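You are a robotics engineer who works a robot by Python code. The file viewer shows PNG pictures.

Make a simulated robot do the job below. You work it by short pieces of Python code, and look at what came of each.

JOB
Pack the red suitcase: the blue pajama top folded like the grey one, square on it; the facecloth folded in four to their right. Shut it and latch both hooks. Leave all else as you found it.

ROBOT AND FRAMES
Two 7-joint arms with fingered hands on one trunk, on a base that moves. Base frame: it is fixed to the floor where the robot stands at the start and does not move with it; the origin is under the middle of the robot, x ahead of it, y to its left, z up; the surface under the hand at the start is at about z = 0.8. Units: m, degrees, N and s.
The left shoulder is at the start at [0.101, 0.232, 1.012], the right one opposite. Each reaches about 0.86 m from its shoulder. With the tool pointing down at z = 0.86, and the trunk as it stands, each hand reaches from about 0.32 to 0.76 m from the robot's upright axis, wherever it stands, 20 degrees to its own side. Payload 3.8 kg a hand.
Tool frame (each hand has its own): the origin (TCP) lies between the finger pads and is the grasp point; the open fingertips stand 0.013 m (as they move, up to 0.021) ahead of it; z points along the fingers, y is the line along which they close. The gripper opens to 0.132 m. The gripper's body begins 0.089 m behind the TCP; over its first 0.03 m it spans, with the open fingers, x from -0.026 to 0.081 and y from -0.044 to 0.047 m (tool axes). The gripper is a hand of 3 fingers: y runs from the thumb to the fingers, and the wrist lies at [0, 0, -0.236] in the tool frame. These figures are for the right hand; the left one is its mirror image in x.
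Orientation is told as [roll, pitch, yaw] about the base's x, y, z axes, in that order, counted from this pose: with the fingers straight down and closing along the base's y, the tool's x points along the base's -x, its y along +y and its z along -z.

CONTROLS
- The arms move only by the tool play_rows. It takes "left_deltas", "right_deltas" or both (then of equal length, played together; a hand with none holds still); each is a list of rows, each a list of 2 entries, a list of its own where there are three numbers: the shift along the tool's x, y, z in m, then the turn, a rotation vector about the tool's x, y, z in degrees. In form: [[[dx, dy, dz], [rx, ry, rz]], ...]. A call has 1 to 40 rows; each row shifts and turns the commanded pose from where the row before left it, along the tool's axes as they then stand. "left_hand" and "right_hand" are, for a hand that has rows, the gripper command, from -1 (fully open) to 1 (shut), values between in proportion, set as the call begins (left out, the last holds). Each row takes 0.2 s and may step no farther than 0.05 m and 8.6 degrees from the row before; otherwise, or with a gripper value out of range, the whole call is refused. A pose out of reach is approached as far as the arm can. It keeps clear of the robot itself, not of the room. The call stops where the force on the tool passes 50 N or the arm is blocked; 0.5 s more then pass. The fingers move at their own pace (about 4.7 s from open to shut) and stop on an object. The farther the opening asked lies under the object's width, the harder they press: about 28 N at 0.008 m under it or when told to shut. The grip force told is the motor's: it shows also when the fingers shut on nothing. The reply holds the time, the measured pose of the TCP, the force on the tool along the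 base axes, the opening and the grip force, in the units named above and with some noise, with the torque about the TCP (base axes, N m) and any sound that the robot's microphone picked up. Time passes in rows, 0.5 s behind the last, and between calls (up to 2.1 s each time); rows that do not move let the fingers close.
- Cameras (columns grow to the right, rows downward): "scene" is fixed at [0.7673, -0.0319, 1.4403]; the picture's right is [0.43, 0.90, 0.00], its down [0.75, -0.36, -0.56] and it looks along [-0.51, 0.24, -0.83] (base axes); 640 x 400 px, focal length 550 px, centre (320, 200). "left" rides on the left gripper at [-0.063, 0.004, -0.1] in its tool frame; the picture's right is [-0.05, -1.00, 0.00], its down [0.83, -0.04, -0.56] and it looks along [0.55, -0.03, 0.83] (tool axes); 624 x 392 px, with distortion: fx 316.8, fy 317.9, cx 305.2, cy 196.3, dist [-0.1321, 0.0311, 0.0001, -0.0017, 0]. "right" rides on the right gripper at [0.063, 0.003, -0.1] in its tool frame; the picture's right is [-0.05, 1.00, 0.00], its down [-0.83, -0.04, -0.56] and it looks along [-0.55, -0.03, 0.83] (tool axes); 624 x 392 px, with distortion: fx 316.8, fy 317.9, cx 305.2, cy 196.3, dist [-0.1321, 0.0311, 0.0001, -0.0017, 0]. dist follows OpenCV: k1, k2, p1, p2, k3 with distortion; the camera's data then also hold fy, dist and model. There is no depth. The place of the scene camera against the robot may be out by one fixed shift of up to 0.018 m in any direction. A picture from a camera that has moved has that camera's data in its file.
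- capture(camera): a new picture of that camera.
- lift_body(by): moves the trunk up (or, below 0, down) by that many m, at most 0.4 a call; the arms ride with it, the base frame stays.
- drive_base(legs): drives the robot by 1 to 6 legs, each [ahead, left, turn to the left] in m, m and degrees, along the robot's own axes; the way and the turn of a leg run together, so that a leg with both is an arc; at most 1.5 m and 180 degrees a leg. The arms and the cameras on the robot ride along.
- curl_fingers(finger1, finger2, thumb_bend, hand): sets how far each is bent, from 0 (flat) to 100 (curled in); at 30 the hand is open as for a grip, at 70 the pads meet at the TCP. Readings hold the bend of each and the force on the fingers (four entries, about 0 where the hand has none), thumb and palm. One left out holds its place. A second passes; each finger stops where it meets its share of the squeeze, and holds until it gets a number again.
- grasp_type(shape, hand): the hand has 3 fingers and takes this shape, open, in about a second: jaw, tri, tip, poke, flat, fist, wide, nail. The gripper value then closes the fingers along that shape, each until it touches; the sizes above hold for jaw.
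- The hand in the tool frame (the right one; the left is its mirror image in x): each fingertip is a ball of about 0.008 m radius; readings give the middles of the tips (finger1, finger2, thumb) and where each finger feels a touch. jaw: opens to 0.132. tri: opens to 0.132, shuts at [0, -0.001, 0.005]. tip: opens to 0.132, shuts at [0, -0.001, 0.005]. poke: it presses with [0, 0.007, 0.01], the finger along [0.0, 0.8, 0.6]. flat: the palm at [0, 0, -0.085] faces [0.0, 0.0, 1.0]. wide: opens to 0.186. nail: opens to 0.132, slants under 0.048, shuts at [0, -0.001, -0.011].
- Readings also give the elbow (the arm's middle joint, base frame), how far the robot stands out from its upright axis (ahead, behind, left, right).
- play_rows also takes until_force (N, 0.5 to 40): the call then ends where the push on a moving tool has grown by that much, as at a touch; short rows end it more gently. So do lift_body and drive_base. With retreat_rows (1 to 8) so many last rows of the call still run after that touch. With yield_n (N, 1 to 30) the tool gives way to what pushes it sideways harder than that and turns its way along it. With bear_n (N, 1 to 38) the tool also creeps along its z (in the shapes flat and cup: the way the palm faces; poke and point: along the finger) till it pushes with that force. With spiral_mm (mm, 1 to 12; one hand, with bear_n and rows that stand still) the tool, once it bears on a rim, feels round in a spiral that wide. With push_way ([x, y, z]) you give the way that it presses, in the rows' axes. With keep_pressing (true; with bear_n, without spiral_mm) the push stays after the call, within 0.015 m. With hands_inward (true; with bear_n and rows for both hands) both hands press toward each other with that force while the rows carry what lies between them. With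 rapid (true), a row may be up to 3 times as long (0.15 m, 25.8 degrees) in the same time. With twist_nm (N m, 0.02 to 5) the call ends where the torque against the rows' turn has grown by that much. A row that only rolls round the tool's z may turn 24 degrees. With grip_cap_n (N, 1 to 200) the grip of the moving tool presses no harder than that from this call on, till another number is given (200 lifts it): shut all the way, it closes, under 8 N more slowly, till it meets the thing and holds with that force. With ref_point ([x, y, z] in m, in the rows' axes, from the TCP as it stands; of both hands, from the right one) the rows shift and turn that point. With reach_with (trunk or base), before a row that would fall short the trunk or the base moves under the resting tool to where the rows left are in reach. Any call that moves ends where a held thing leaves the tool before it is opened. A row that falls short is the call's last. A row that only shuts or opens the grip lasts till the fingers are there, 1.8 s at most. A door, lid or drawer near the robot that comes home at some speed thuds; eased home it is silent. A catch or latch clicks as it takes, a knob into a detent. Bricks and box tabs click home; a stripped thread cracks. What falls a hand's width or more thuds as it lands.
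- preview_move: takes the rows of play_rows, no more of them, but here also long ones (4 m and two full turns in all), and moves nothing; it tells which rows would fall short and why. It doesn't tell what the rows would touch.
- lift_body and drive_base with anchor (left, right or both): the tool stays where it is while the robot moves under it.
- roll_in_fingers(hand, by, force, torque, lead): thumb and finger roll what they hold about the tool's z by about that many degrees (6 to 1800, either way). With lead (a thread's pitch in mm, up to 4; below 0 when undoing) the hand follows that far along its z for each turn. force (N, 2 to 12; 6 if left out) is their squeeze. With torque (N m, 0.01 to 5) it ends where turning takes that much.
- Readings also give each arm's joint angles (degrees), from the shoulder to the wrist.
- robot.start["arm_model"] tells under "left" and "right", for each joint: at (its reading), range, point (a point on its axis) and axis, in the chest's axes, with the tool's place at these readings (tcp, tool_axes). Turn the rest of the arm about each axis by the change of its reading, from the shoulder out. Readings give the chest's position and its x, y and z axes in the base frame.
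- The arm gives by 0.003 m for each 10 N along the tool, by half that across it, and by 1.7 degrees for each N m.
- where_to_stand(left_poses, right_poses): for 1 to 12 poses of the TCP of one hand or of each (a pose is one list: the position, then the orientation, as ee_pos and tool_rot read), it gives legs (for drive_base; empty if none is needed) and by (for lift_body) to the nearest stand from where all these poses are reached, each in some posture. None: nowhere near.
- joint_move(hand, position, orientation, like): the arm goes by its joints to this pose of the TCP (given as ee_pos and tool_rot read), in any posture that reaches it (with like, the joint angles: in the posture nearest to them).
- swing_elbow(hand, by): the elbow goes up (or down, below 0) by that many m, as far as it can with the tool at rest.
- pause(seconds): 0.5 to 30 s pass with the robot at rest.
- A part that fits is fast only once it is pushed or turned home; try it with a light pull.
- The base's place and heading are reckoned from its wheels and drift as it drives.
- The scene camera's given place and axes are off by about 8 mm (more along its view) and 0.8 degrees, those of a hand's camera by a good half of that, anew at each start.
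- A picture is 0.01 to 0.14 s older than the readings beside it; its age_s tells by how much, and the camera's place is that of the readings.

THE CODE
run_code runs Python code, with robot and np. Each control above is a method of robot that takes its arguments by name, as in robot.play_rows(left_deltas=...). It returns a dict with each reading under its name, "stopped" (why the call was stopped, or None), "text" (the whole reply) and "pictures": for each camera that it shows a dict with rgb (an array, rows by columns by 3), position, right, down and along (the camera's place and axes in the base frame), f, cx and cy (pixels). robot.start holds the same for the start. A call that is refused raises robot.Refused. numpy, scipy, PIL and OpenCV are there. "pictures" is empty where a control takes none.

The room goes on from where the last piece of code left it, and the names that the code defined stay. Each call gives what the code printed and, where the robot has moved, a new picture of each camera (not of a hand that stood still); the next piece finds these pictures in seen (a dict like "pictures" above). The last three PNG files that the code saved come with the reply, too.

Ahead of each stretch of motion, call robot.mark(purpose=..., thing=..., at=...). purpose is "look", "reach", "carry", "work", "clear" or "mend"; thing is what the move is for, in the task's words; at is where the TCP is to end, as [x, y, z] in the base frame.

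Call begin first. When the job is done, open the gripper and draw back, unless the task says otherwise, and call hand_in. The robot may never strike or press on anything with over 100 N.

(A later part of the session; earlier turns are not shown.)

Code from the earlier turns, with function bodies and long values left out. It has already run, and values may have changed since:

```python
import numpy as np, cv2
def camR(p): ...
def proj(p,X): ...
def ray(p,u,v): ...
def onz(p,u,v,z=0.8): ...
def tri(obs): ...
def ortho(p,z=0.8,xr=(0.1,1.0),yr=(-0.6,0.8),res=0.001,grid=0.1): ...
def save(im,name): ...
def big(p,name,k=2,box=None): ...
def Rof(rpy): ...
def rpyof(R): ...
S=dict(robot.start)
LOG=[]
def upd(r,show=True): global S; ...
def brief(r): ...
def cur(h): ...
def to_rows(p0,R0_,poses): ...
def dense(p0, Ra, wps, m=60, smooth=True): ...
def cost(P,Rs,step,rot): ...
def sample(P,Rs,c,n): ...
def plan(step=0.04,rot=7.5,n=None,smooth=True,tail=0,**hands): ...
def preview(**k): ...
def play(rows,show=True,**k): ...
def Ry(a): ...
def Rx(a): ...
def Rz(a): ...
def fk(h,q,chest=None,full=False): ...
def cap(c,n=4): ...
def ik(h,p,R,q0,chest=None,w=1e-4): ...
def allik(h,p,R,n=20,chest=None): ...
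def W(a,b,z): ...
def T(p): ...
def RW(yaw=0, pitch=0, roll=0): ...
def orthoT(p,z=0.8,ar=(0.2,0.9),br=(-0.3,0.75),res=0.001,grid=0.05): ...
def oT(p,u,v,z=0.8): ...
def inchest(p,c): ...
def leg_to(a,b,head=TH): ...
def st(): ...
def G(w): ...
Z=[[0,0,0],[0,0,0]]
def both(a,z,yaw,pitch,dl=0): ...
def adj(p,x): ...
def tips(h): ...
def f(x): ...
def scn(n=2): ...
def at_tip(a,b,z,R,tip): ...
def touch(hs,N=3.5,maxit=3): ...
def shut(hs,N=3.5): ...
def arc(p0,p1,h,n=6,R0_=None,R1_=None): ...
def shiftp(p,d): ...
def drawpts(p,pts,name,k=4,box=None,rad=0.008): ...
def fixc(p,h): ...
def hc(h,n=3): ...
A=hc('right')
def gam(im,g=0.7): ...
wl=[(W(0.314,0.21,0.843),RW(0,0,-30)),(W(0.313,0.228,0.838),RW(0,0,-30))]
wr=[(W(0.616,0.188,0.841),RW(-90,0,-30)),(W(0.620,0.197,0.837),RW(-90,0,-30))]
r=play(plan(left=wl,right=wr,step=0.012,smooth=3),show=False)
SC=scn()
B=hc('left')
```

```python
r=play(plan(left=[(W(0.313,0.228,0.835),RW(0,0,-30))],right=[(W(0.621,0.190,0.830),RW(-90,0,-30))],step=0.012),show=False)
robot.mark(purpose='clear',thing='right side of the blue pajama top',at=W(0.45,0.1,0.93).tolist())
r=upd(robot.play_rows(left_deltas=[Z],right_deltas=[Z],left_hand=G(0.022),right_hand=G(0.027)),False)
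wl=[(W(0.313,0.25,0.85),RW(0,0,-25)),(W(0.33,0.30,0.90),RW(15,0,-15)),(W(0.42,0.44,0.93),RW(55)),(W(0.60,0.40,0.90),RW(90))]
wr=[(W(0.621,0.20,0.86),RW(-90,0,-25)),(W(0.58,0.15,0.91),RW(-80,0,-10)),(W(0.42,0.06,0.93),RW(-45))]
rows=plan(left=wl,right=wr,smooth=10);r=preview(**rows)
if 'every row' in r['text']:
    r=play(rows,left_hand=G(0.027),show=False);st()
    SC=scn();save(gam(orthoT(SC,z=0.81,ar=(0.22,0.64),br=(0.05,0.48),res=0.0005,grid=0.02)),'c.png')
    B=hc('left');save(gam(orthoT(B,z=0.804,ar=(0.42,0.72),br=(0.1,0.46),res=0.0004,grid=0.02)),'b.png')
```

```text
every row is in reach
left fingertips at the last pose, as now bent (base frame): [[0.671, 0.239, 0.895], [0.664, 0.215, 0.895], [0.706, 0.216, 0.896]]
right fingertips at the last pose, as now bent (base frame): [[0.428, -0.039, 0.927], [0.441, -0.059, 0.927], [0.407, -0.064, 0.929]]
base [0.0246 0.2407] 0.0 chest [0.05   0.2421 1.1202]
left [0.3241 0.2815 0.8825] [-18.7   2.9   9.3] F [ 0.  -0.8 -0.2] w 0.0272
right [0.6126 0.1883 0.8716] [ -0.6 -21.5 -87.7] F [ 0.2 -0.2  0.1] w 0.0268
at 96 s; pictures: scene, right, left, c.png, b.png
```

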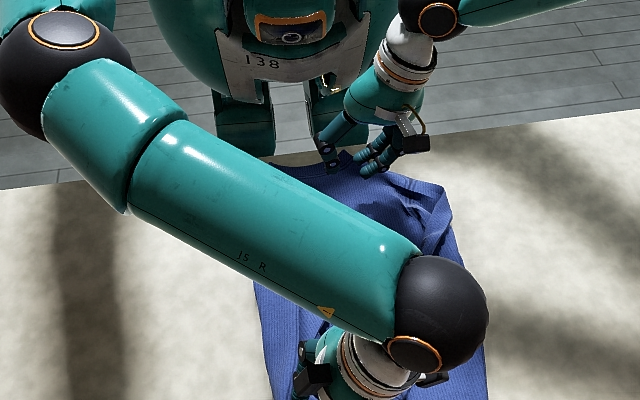

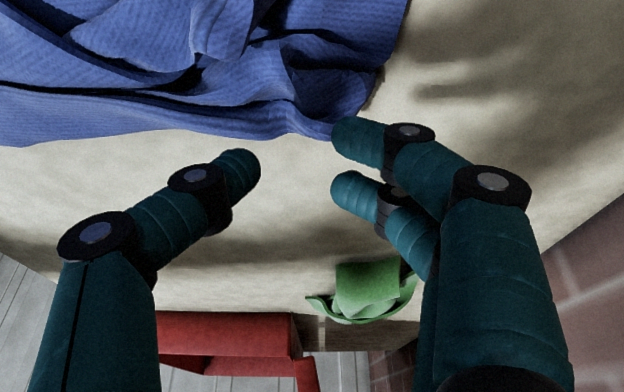

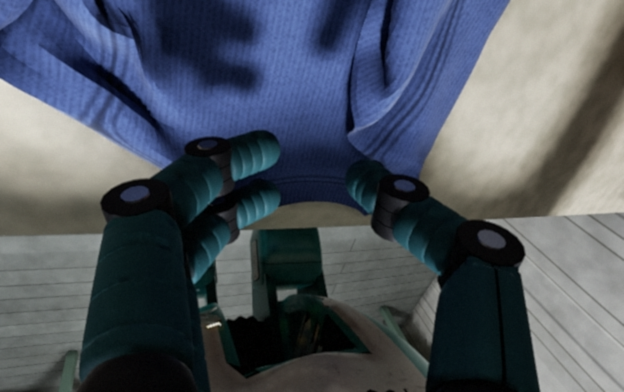

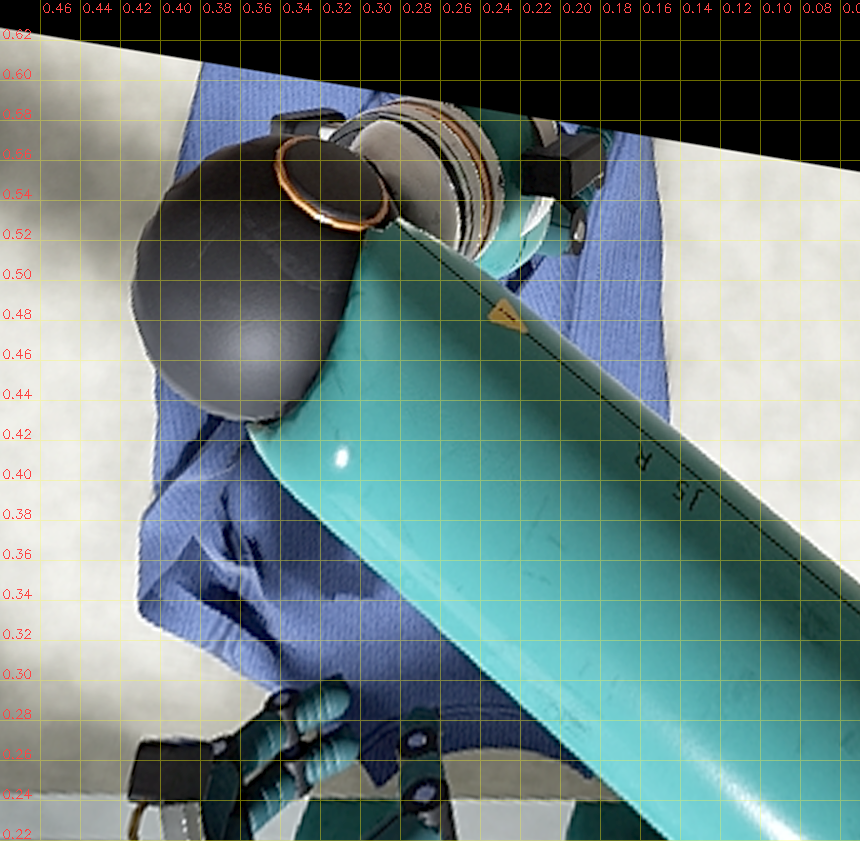

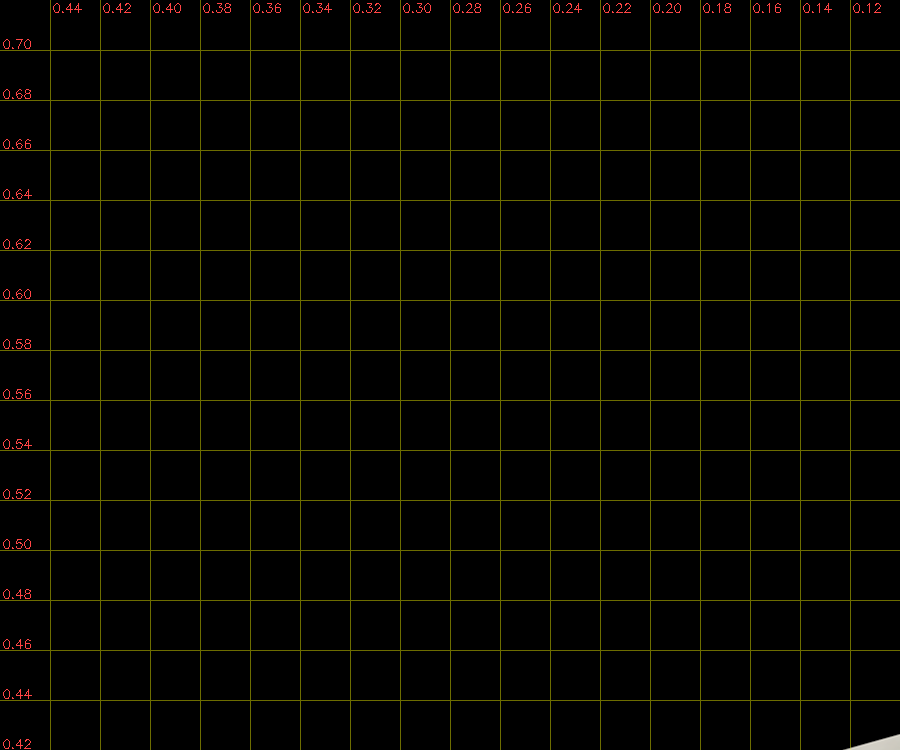

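```python
for r in LOG[-2:]:
    print(r['stopped']);print(r['text']);print()
```

```text
None
clock: 95.1
left_ee_pos: [0.363, 0.1349, 0.8346]
left_tool_rot: [-30.0, 0.1, -15.6]
left_contact_force: [-0.2, -1.0, -0.1]
left_mean force: [-0.01, -1.18, 0.03]
left_wrist_torque: [0.12, -0.01, 0.0]
left_width: 0.0234
left_gripper_force: 0.0
left_shape: jaw
left_bend: [63.0, 63.0, 63.0]
left_finger forces: [0.0, 0.1, 0.0, 0.0, 0.0, 0.0]
left_fingertips: [[-0.0123, 0.019, 0.0053], [0.0118, 0.0188, 0.0049], [0.0002, -0.0206, 0.0048]]
left_joint angles: [109.7, 53.7, -100.2, 140.4, -121.4, 41.9, 31.9]
left_elbow: [0.541, 0.4829, 1.1541]
right_ee_pos: [0.6493, 0.0151, 0.8296]
right_tool_rot: [0.0, -30.1, -105.6]
right_contact_force: [0.3, -0.2, 0.0]
right_mean force: [-0.1, -0.02, 0.29]
right_wrist_torque: [0.02, 0.06, -0.03]
right_width: 0.0254
right_gripper_force: 5.3
right_shape: jaw
right_bend: [65.0, 64.0, 63.0]
right_finger forces: [0.0, 0.0, 0.0, 0.0, 0.0, 0.0]
right_fingertips: [[0.0117, 0.0167, 0.0043], [-0.0119, 0.0183, 0.004], [0.0004, -0.0169, 0.004]]
right_joint angles: [112.2, 7.9, -96.7, 32.6, 87.1, -97.8, 47.4]
right_elbow: [0.417, 0.0058, 1.1]
left joints allow a turn about the tool's z of: [260.0, -190.0]
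right joints allow a turn about the tool's z of: [120.0, -220.0]
trunk travel left (down, up): [-0.415, 0.066]
robot x, y, heading: [0.0888, 0.2251, -15.7]
stands out: [0.66, 0.28, 0.44, 0.31]
chest position: [0.1143, 0.2188, 1.1167]
chest axes: [[0.8943, -0.2514, -0.3701], [0.2706, 0.9627, 0.0], [0.3563, -0.1002, 0.929]]

stopped in row 3 (right hand): the held thing left the tool; the commanded pose is now the measured one
clock: 96.3
left_ee_pos: [0.3882, 0.1833, 0.8825]
left_tool_rot: [-18.7, 2.9, -6.4]
left_contact_force: [-0.2, -0.8, -0.2]
left_wrist_torque: [0.1, -0.03, 0.0]
left_width: 0.0272
left_gripper_force: 0.0
left_shape: jaw
left_bend: [62.0, 62.0, 62.0]
left_finger forces: [0.0, 0.1, 0.1, 0.0, 0.1, 0.0]
left_fingertips: [[-0.0113, 0.0208, 0.0049], [0.0116, 0.0206, 0.0048], [0.0, -0.0218, 0.0039]]
left_joint angles: [122.4, 60.5, -100.9, 142.2, -97.8, 47.9, 28.6]
left_elbow: [0.5209, 0.5051, 1.2281]
right_ee_pos: [0.6407, 0.0155, 0.8716]
right_tool_rot: [-0.6, -21.5, -103.4]
right_contact_force: [0.1, -0.2, 0.1]
right_wrist_torque: [0.04, 0.01, -0.01]
right_width: 0.0268
right_gripper_force: 0.0
right_shape: jaw
right_bend: [62.0, 62.0, 62.0]
right_finger forces: [0.0, 0.0, 0.0, 0.1, 0.1, 0.0]
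right_fingertips: [[0.0119, 0.0212, 0.0046], [-0.0119, 0.0207, 0.006], [-0.0009, -0.0222, 0.004]]
right_joint angles: [114.7, 21.0, -91.3, 52.4, 90.7, -96.1, 52.3]
right_elbow: [0.4151, -0.0601, 1.143]
left joints allow a turn about the tool's z of: [270.0, -140.0]
right joints allow a turn about the tool's z of: [120.0, -220.0]
trunk travel left (down, up): [-0.418, 0.064]
robot x, y, heading: [0.0888, 0.2251, -15.7]
stands out: [0.65, 0.28, 0.46, 0.3]
chest position: [0.1136, 0.2195, 1.1202]
chest axes: [[0.8972, -0.2522, -0.3625], [0.2706, 0.9627, -0.0002], [0.3491, -0.0979, 0.932]]
stopped in row 3 (right hand): the held thing left the tool; the commanded pose is now the measured one
at 96 s; pictures: none, as the robot has not moved
```

```python
robot.mark(purpose='reach',thing='left side edge of the blue pajama top',at=W(0.60,0.37,0.82).tolist())
wl=[(W(0.34,0.33,0.91),RW(25,0,-10)),(W(0.42,0.43,0.93),RW(55)),(W(0.60,0.385,0.90),RW(90))]
wr=[(W(0.58,0.15,0.91),RW(-80,0,-10)),(W(0.40,0.08,0.93),RW(-40))]
rows=plan(left=wl,right=wr,smooth=10);r=preview(**rows)
if 'every row' in r['text']:
    r=play(rows,show=False);st();print(r['stopped'])
    SC=scn();save(gam(orthoT(SC,z=0.81,ar=(0.22,0.64),br=(0.05,0.48),res=0.0005,grid=0.02)),'c.png')
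    B=hc('left');save(gam(orthoT(B,z=0.804,ar=(0.42,0.72),br=(0.1,0.46),res=0.0004,grid=0.02)),'b.png')
    A=hc('right');save(gam(orthoT(A,z=0.808,ar=(0.32,0.72),br=(0.05,0.41),res=0.0004,grid=0.02)),'a.png')
```

```text
every row is in reach
left fingertips at the last pose, as now bent (base frame): [[0.665, 0.225, 0.895], [0.658, 0.202, 0.895], [0.703, 0.202, 0.896]]
right fingertips at the last pose, as now bent (base frame): [[0.417, -0.01, 0.925], [0.431, -0.03, 0.925], [0.389, -0.044, 0.926]]
base [0.0246 0.2407] 0.0 chest [0.0497 0.242  1.1201]
left [0.5994 0.3845 0.9001] [ 0.1 -0.1 89.8] F [-0.  -0.6 -0.1] w 0.0272
right [0.3995 0.0802 0.9304] [  0.1   0.1 -39.9] F [ 0.2 -0.2 -0.1] w 0.0268
None
at 99 s; pictures: scene, right, left, c.png, b.png, a.png
```

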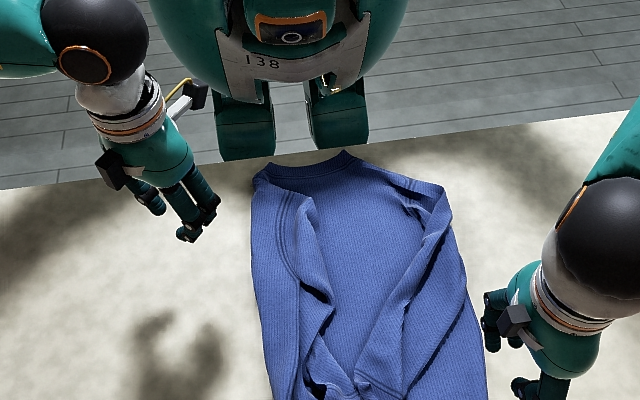

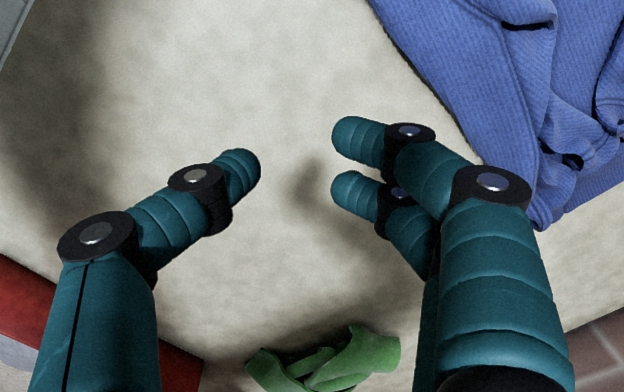

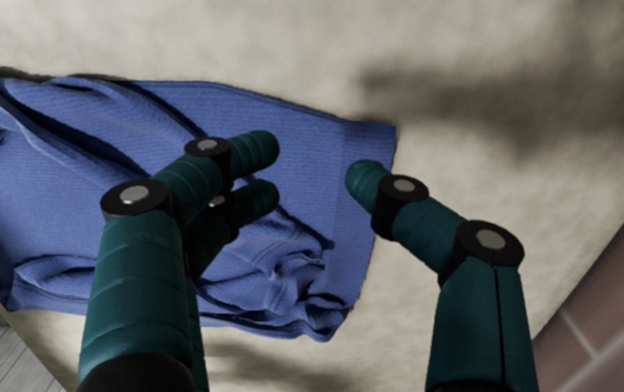

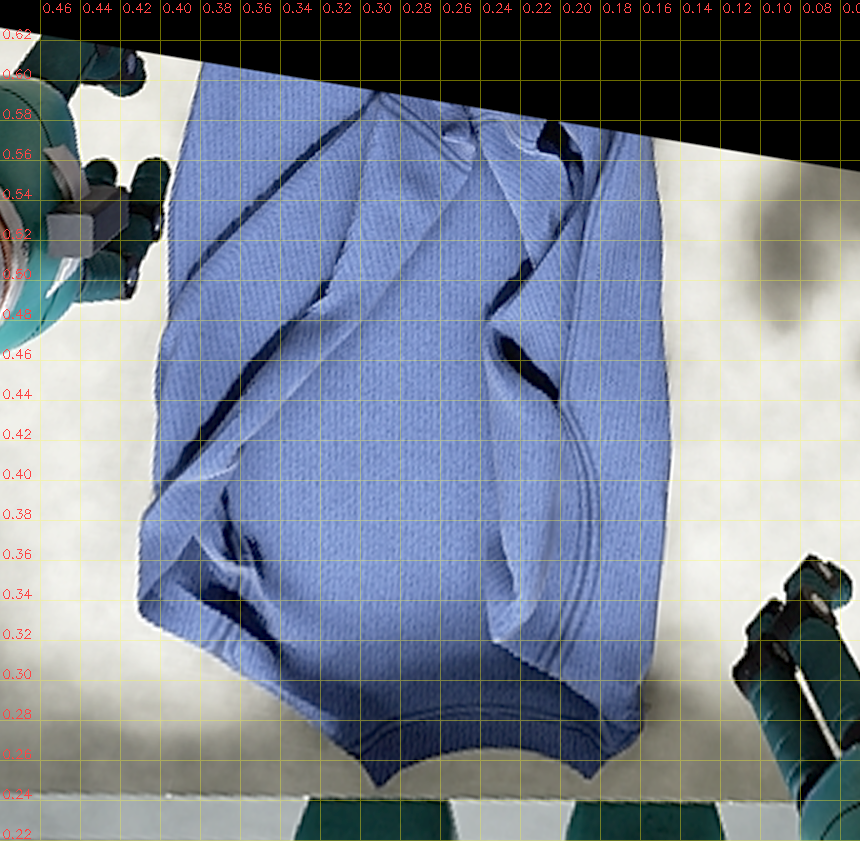

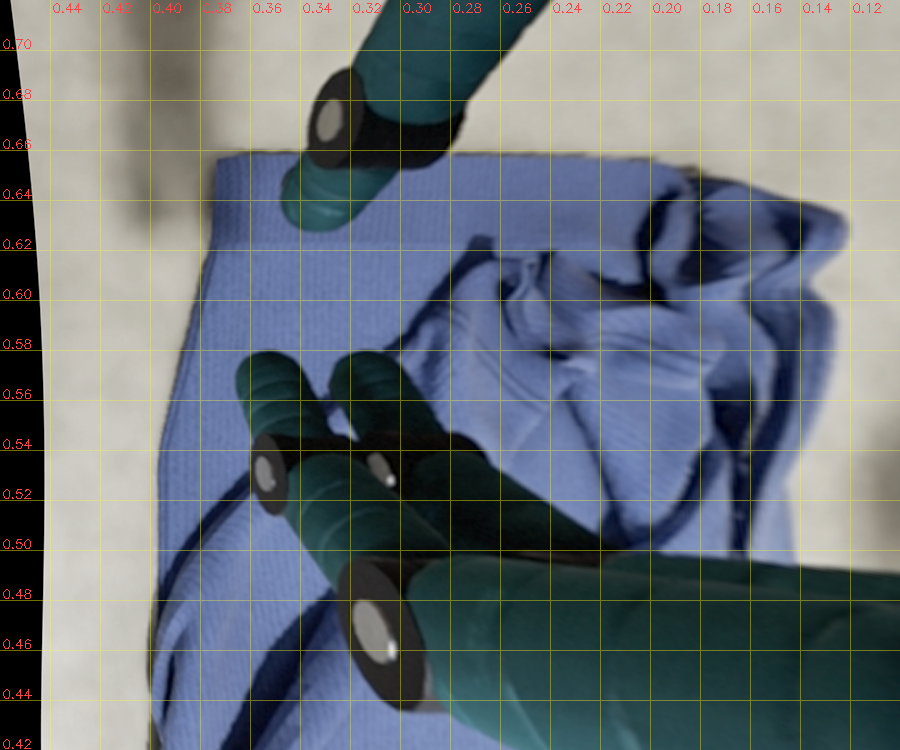

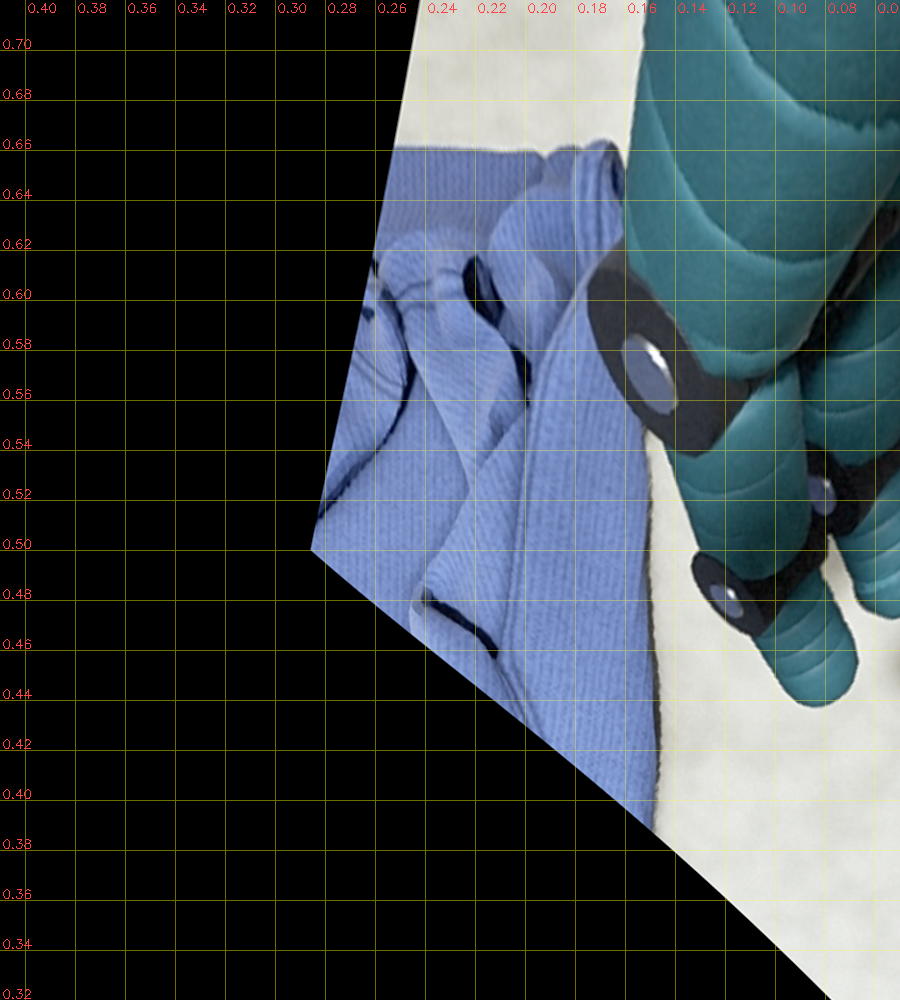

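```python
wl=[(W(0.60,0.365,0.875),RW(160)),(W(0.60,0.358,0.845),RW(180)),(W(0.60,0.358,0.8155),RW(180))]
wr=[(W(0.36,0.26,0.92),RW(-15)),(W(0.35,0.385,0.88),RW(0)),(W(0.35,0.391,0.85),RW(0)),(W(0.35,0.391,0.8175),RW(0))]
rows=plan(left=wl,right=wr,step=0.03,rot=8.3,smooth=6);r=preview(**rows)
for h,w in(('left',wl),('right',wr)): print(ik(h,*w[-1],S[h+'_joint angles']))
if 'every row' in r['text']:
    r=play(rows,show=False,left_hand=G(0.024),right_hand=G(0.023));st();print(r['stopped'])
    touch(['left','right']);st()
```

```text
every row is in reach
left fingertips at the last pose, as now bent (base frame): [[0.658, 0.165, 0.81], [0.681, 0.159, 0.81], [0.681, 0.203, 0.811]]
right fingertips at the last pose, as now bent (base frame): [[0.437, 0.304, 0.811], [0.46, 0.298, 0.811], [0.437, 0.259, 0.813]]
(array([ 123.6935,   39.7726, -122.0012,   76.0004,  -58.3957,   55.6597,  136.5114]), np.float64(1.8737867706102686e-06), np.float64(0.005133549928403061))
(array([112.1524,  11.2028, -85.969 ,  93.9271,  87.4944, -78.2582,  16.5182]), np.float64(2.102933038891284e-06), np.float64(0.0024575994000694203))
base [0.0246 0.2407] 0.0 chest [0.0489 0.2418 1.1205]
left [0.601  0.3579 0.816 ] [   0.2    0.  -179.8] F [-0.1 -0.3  1.5] w 0.0248
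right [0.3502 0.3903 0.817 ] [0.  0.1 0.1] F [ 0.  -0.1  0.2] w 0.0227
None
base [0.0246 0.2407] 0.0 chest [0.0489 0.2417 1.1205]
left [0.6011 0.3574 0.816 ] [   0.3    0.  -179.9] F [-0.5 -0.5  4.5] w 0.0234
right [0.3503 0.3901 0.8153] [0.1 0.1 0.1] F [0.5 0.1 2.6] w 0.0229
at 103 s; pictures: scene, right, left
```

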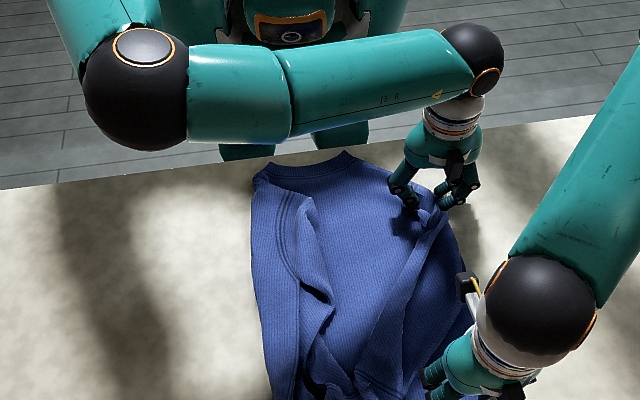

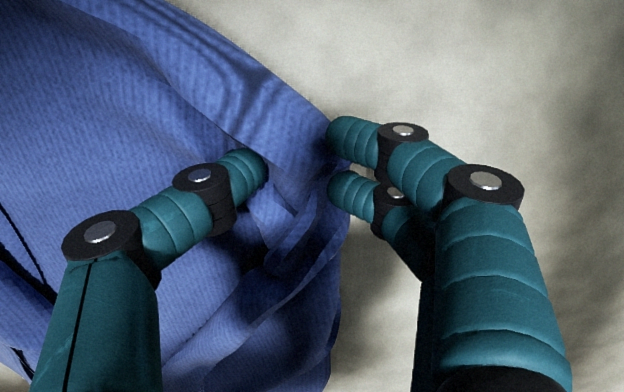

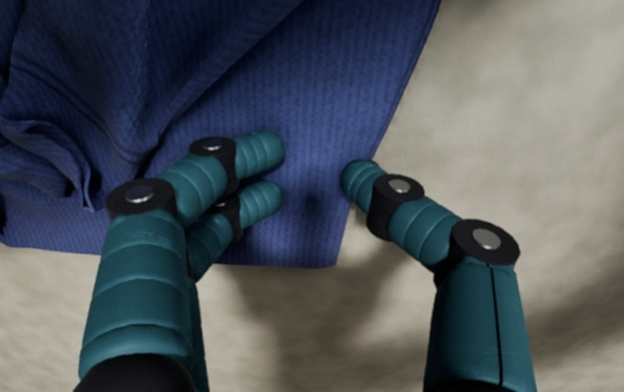

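```python
robot.mark(purpose='work',thing='fold the left side of the blue pajama top in',at=W(0.60,0.295,0.835).tolist())
r=shut(['left','right']);st();print(r['left_fingertips'],r['right_fingertips'])
```

```text
base [0.0246 0.2407] 0.0 chest [0.0491 0.2415 1.1204]
left [0.6007 0.3578 0.817 ] [   0.2    0.  -179.9] F [-0.3 -0.8  2.1] w 0.0
right [0.3501 0.3901 0.8152] [0.  0.1 0.1] F [ 0.3 -0.   2.2] w 0.0
[[-0.0119, 0.0051, 0.0053], [0.0129, 0.0076, 0.0055], [0.0008, -0.0043, 0.005]] [[0.0124, 0.0021, 0.0054], [-0.0118, 0.0041, 0.0047], [0.0002, -0.0078, 0.0052]]
at 106 s; pictures: scene, right, left
```

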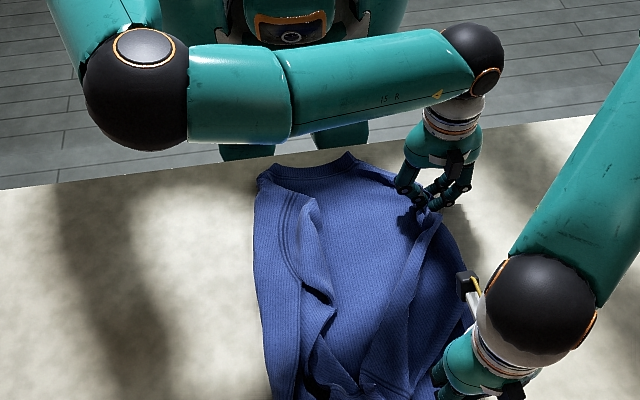

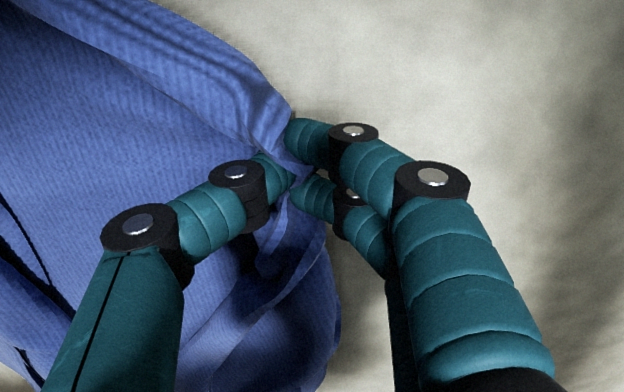

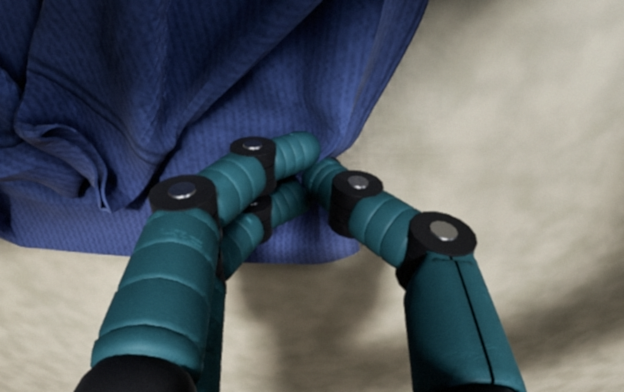

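```python
wr=[(W(0.349,0.38,0.848),RW(0,0,3)),(W(0.346,0.345,0.872),RW(0,0,12)),(W(0.343,0.30,0.868),RW(0,0,22)),(W(0.341,0.262,0.842),RW(0,0,30))]
wl=[(W(0.602,0.353,0.836),RW(180,0,3)),(W(0.604,0.338,0.851),RW(180,0,12)),(W(0.606,0.317,0.851),RW(180,0,22)),(W(0.607,0.297,0.839),RW(180,0,30))]
rows=plan(left=wl,right=wr,step=0.015,smooth=4);r=preview(**rows)
if 'every row' in r['text']:
    r=play(rows,show=False);st();print(r['stopped'])
    SC=scn();save(gam(orthoT(SC,z=0.81,ar=(0.22,0.64),br=(0.05,0.48),res=0.0005,grid=0.02)),'c.png')
    B=hc('left');save(gam(orthoT(B,z=0.808,ar=(0.48,0.72),br=(0.1,0.42),res=0.0004,grid=0.02)),'b.png')
    A=hc('right');save(gam(orthoT(A,z=0.81,ar=(0.22,0.62),br=(0.1,0.42),res=0.0004,grid=0.02)),'a.png')
```

```text
every row is in reach
left fingertips at the last pose, as now bent (base frame): [[0.653, 0.124, 0.83], [0.676, 0.116, 0.829], [0.667, 0.128, 0.836]]
right fingertips at the last pose, as now bent (base frame): [[0.389, 0.168, 0.838], [0.412, 0.162, 0.839], [0.398, 0.156, 0.833]]
base [0.0246 0.2406] 0.0 chest [0.0492 0.2418 1.1205]
left [0.6064 0.2973 0.8372] [ -30.     0.2 -179.9] F [-0.4 -0.4  0.1] w 0.0
right [0.3406 0.2617 0.8418] [29.9 -0.1 -0.3] F [ 1.  -0.  -0.2] w 0.0
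None
at 109 s; pictures: scene, right, left, c.png, b.png, a.png
```

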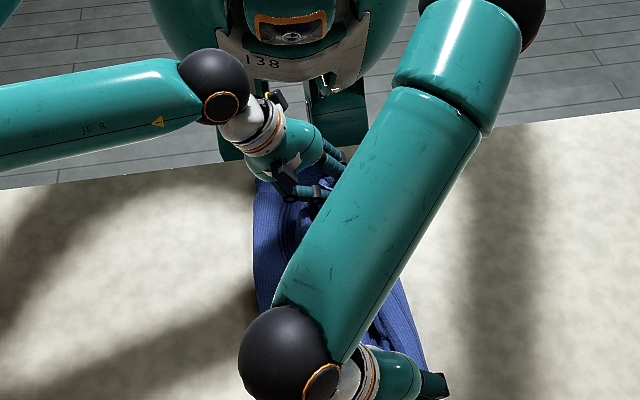

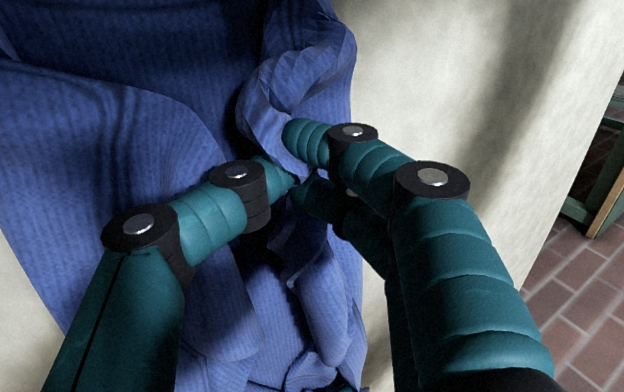

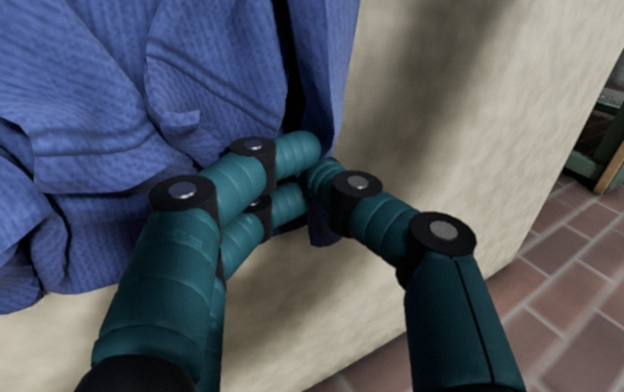

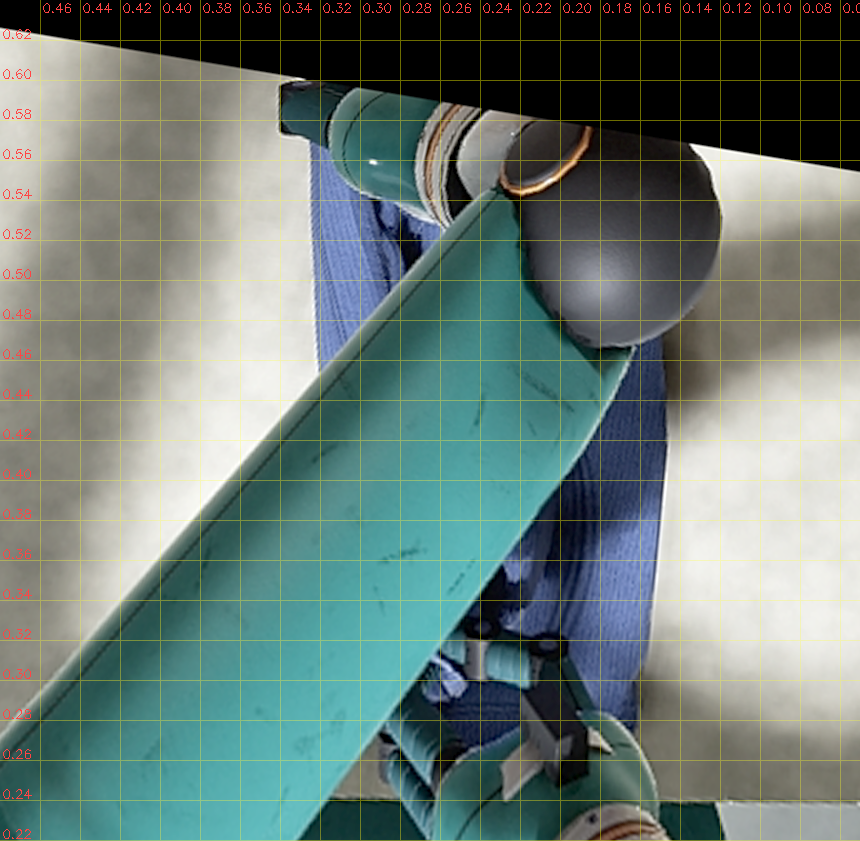

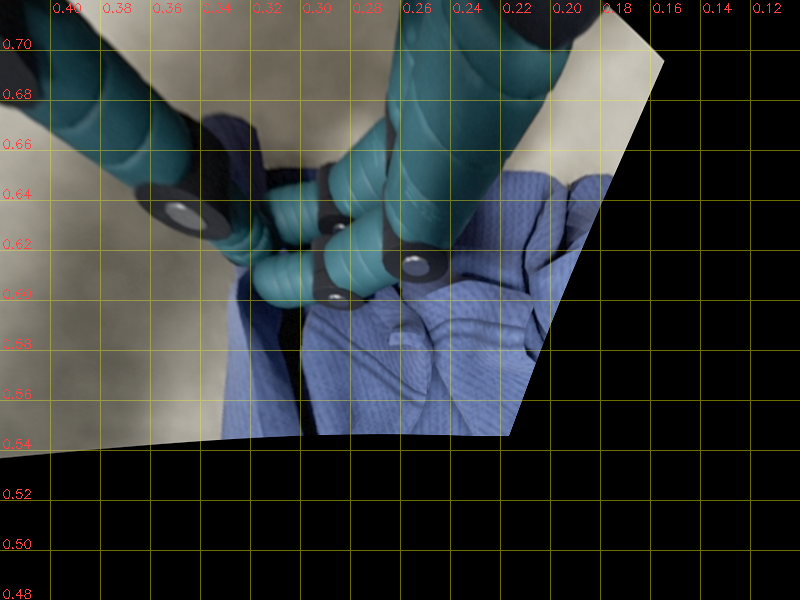

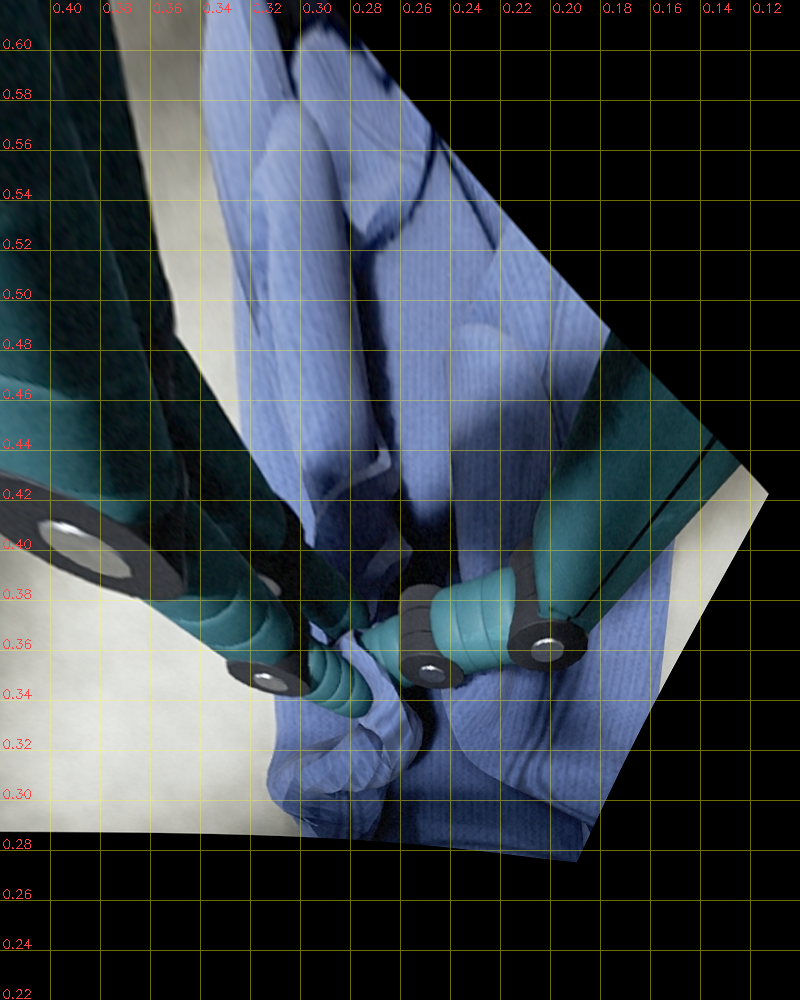

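```python
r=play(plan(right=[(W(0.340,0.272,0.836),RW(0,0,25))],left=[(W(0.608,0.297,0.833),RW(180,0,25))],step=0.012),show=False)
robot.mark(purpose='clear',thing='left side of the blue pajama top',at=W(0.36,0.1,0.93).tolist())
r=upd(robot.play_rows(left_deltas=[Z]*3,right_deltas=[Z]*3,left_hand=G(0.03),right_hand=G(0.03)),False)
wl=[(W(0.608,0.285,0.838),RW(180,0,12)),(W(0.608,0.268,0.848),RW(180,0,5)),(W(0.59,0.25,0.90),RW(180,0,0))]
wr=[(W(0.34,0.26,0.842),RW(0,0,15)),(W(0.34,0.24,0.856),RW(0,0,8)),(W(0.35,0.18,0.90),RW(-10,0,0)),(W(0.36,0.09,0.92),RW(-25,0,0))]
r=play(plan(left=wl,right=wr,step=0.025,smooth=6),show=False);st();print(r['stopped'])
SC=scn();save(gam(orthoT(SC,z=0.81,ar=(0.22,0.64),br=(0.05,0.48),res=0.0005,grid=0.02)),'c.png')
B=hc('left');save(gam(orthoT(B,z=0.808,ar=(0.48,0.72),br=(0.1,0.42),res=0.0004,grid=0.02)),'b.png')
```

```text
base [0.0246 0.2407] 0.0 chest [0.0502 0.2417 1.1193]
left [0.5901 0.2503 0.899 ] [ -0.1   0.2 180. ] F [-0.1 -0.5 -0.4] w 0.0304
right [0.3598 0.0905 0.9197] [  0.2   0.1 -24.8] F [ 0.3 -0.1  0. ] w 0.0308
None
at 114 s; pictures: scene, right, left, c.png, b.png
```

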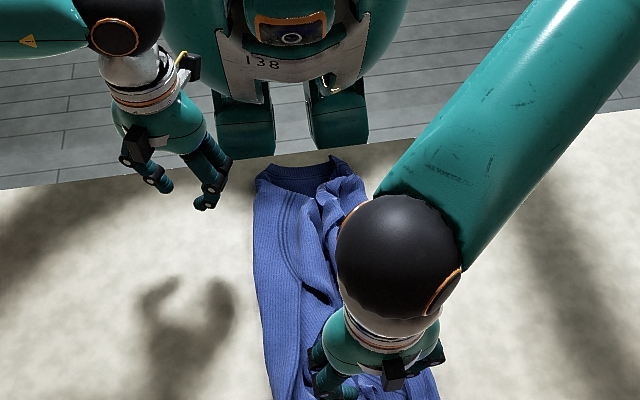

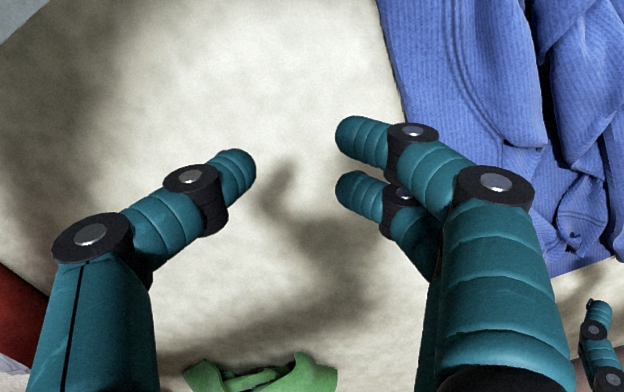

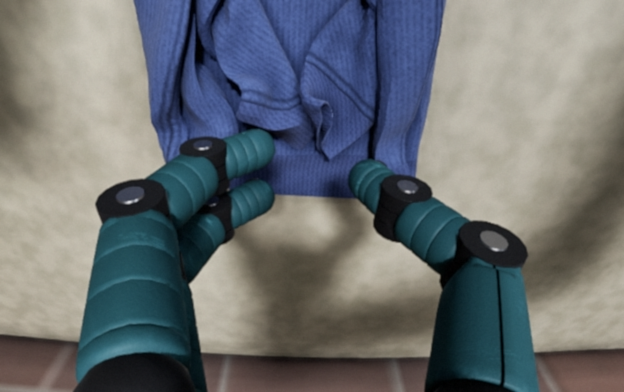

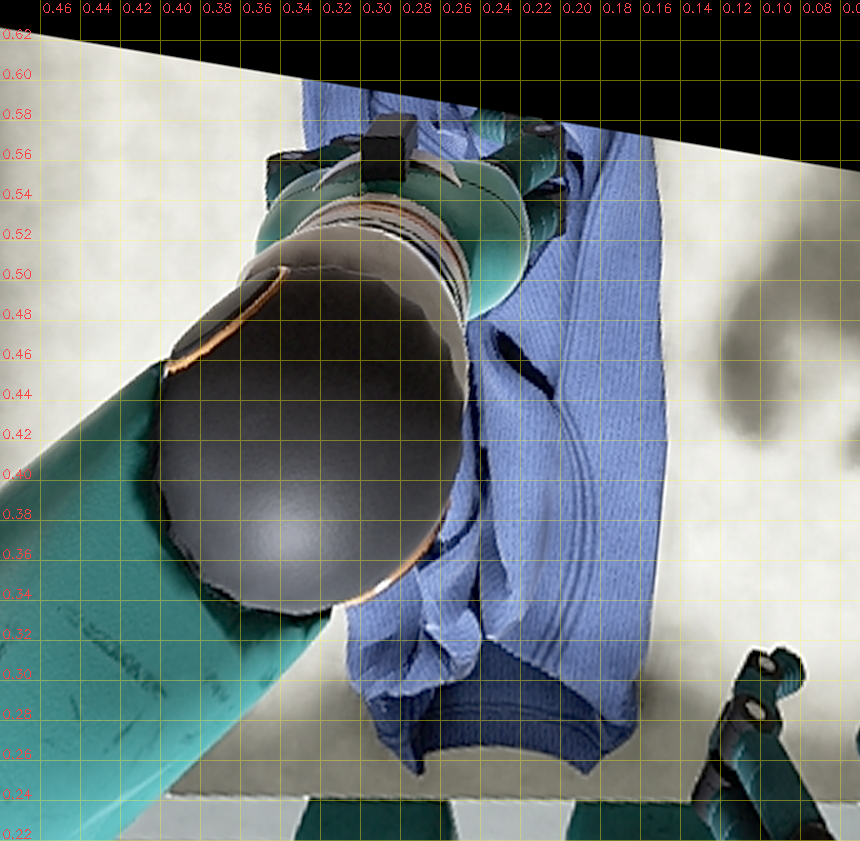

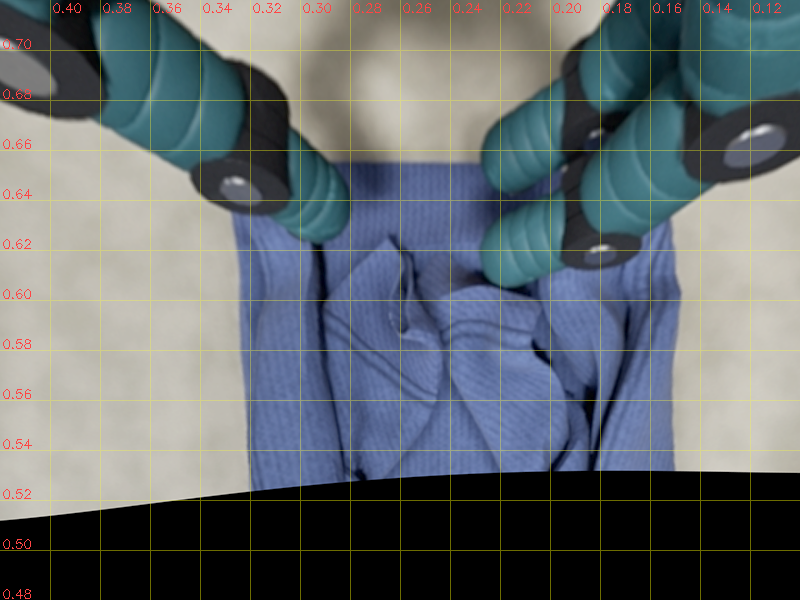

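```python
robot.mark(purpose='reach',thing='left shoulder of the blue pajama top',at=W(0.34,0.3,0.83).tolist())
wl=[(W(0.52,0.33,0.93),RW(135)),(W(0.45,0.39,0.93),RW(90))]
r=play(plan(left=wl,smooth=10),show=False);st();print(r['stopped'])
SC=scn(4);save(gam(orthoT(SC,z=0.812,ar=(0.22,0.62),br=(0.1,0.40),res=0.0004,grid=0.02)),'c.png')
B=hc('left');big(gam(B['rgb']),'b.png',2.2)
A=hc('right');big(gam(A['rgb']),'a.png',4,(360,0,624,320))
```

```text
base [0.0246 0.2407] 0.0 chest [0.0494 0.2418 1.1201]
left [0.4496 0.3904 0.9308] [-0.   0.1 89.8] F [ 0.2 -0.2  0. ] w 0.0304
right [0.3597 0.0907 0.92  ] [ -0.1   0.  -24.8] F [-0.1 -0.  -0.1] w 0.0308
None
at 117 s; pictures: scene, left, c.png, b.png, a.png
```

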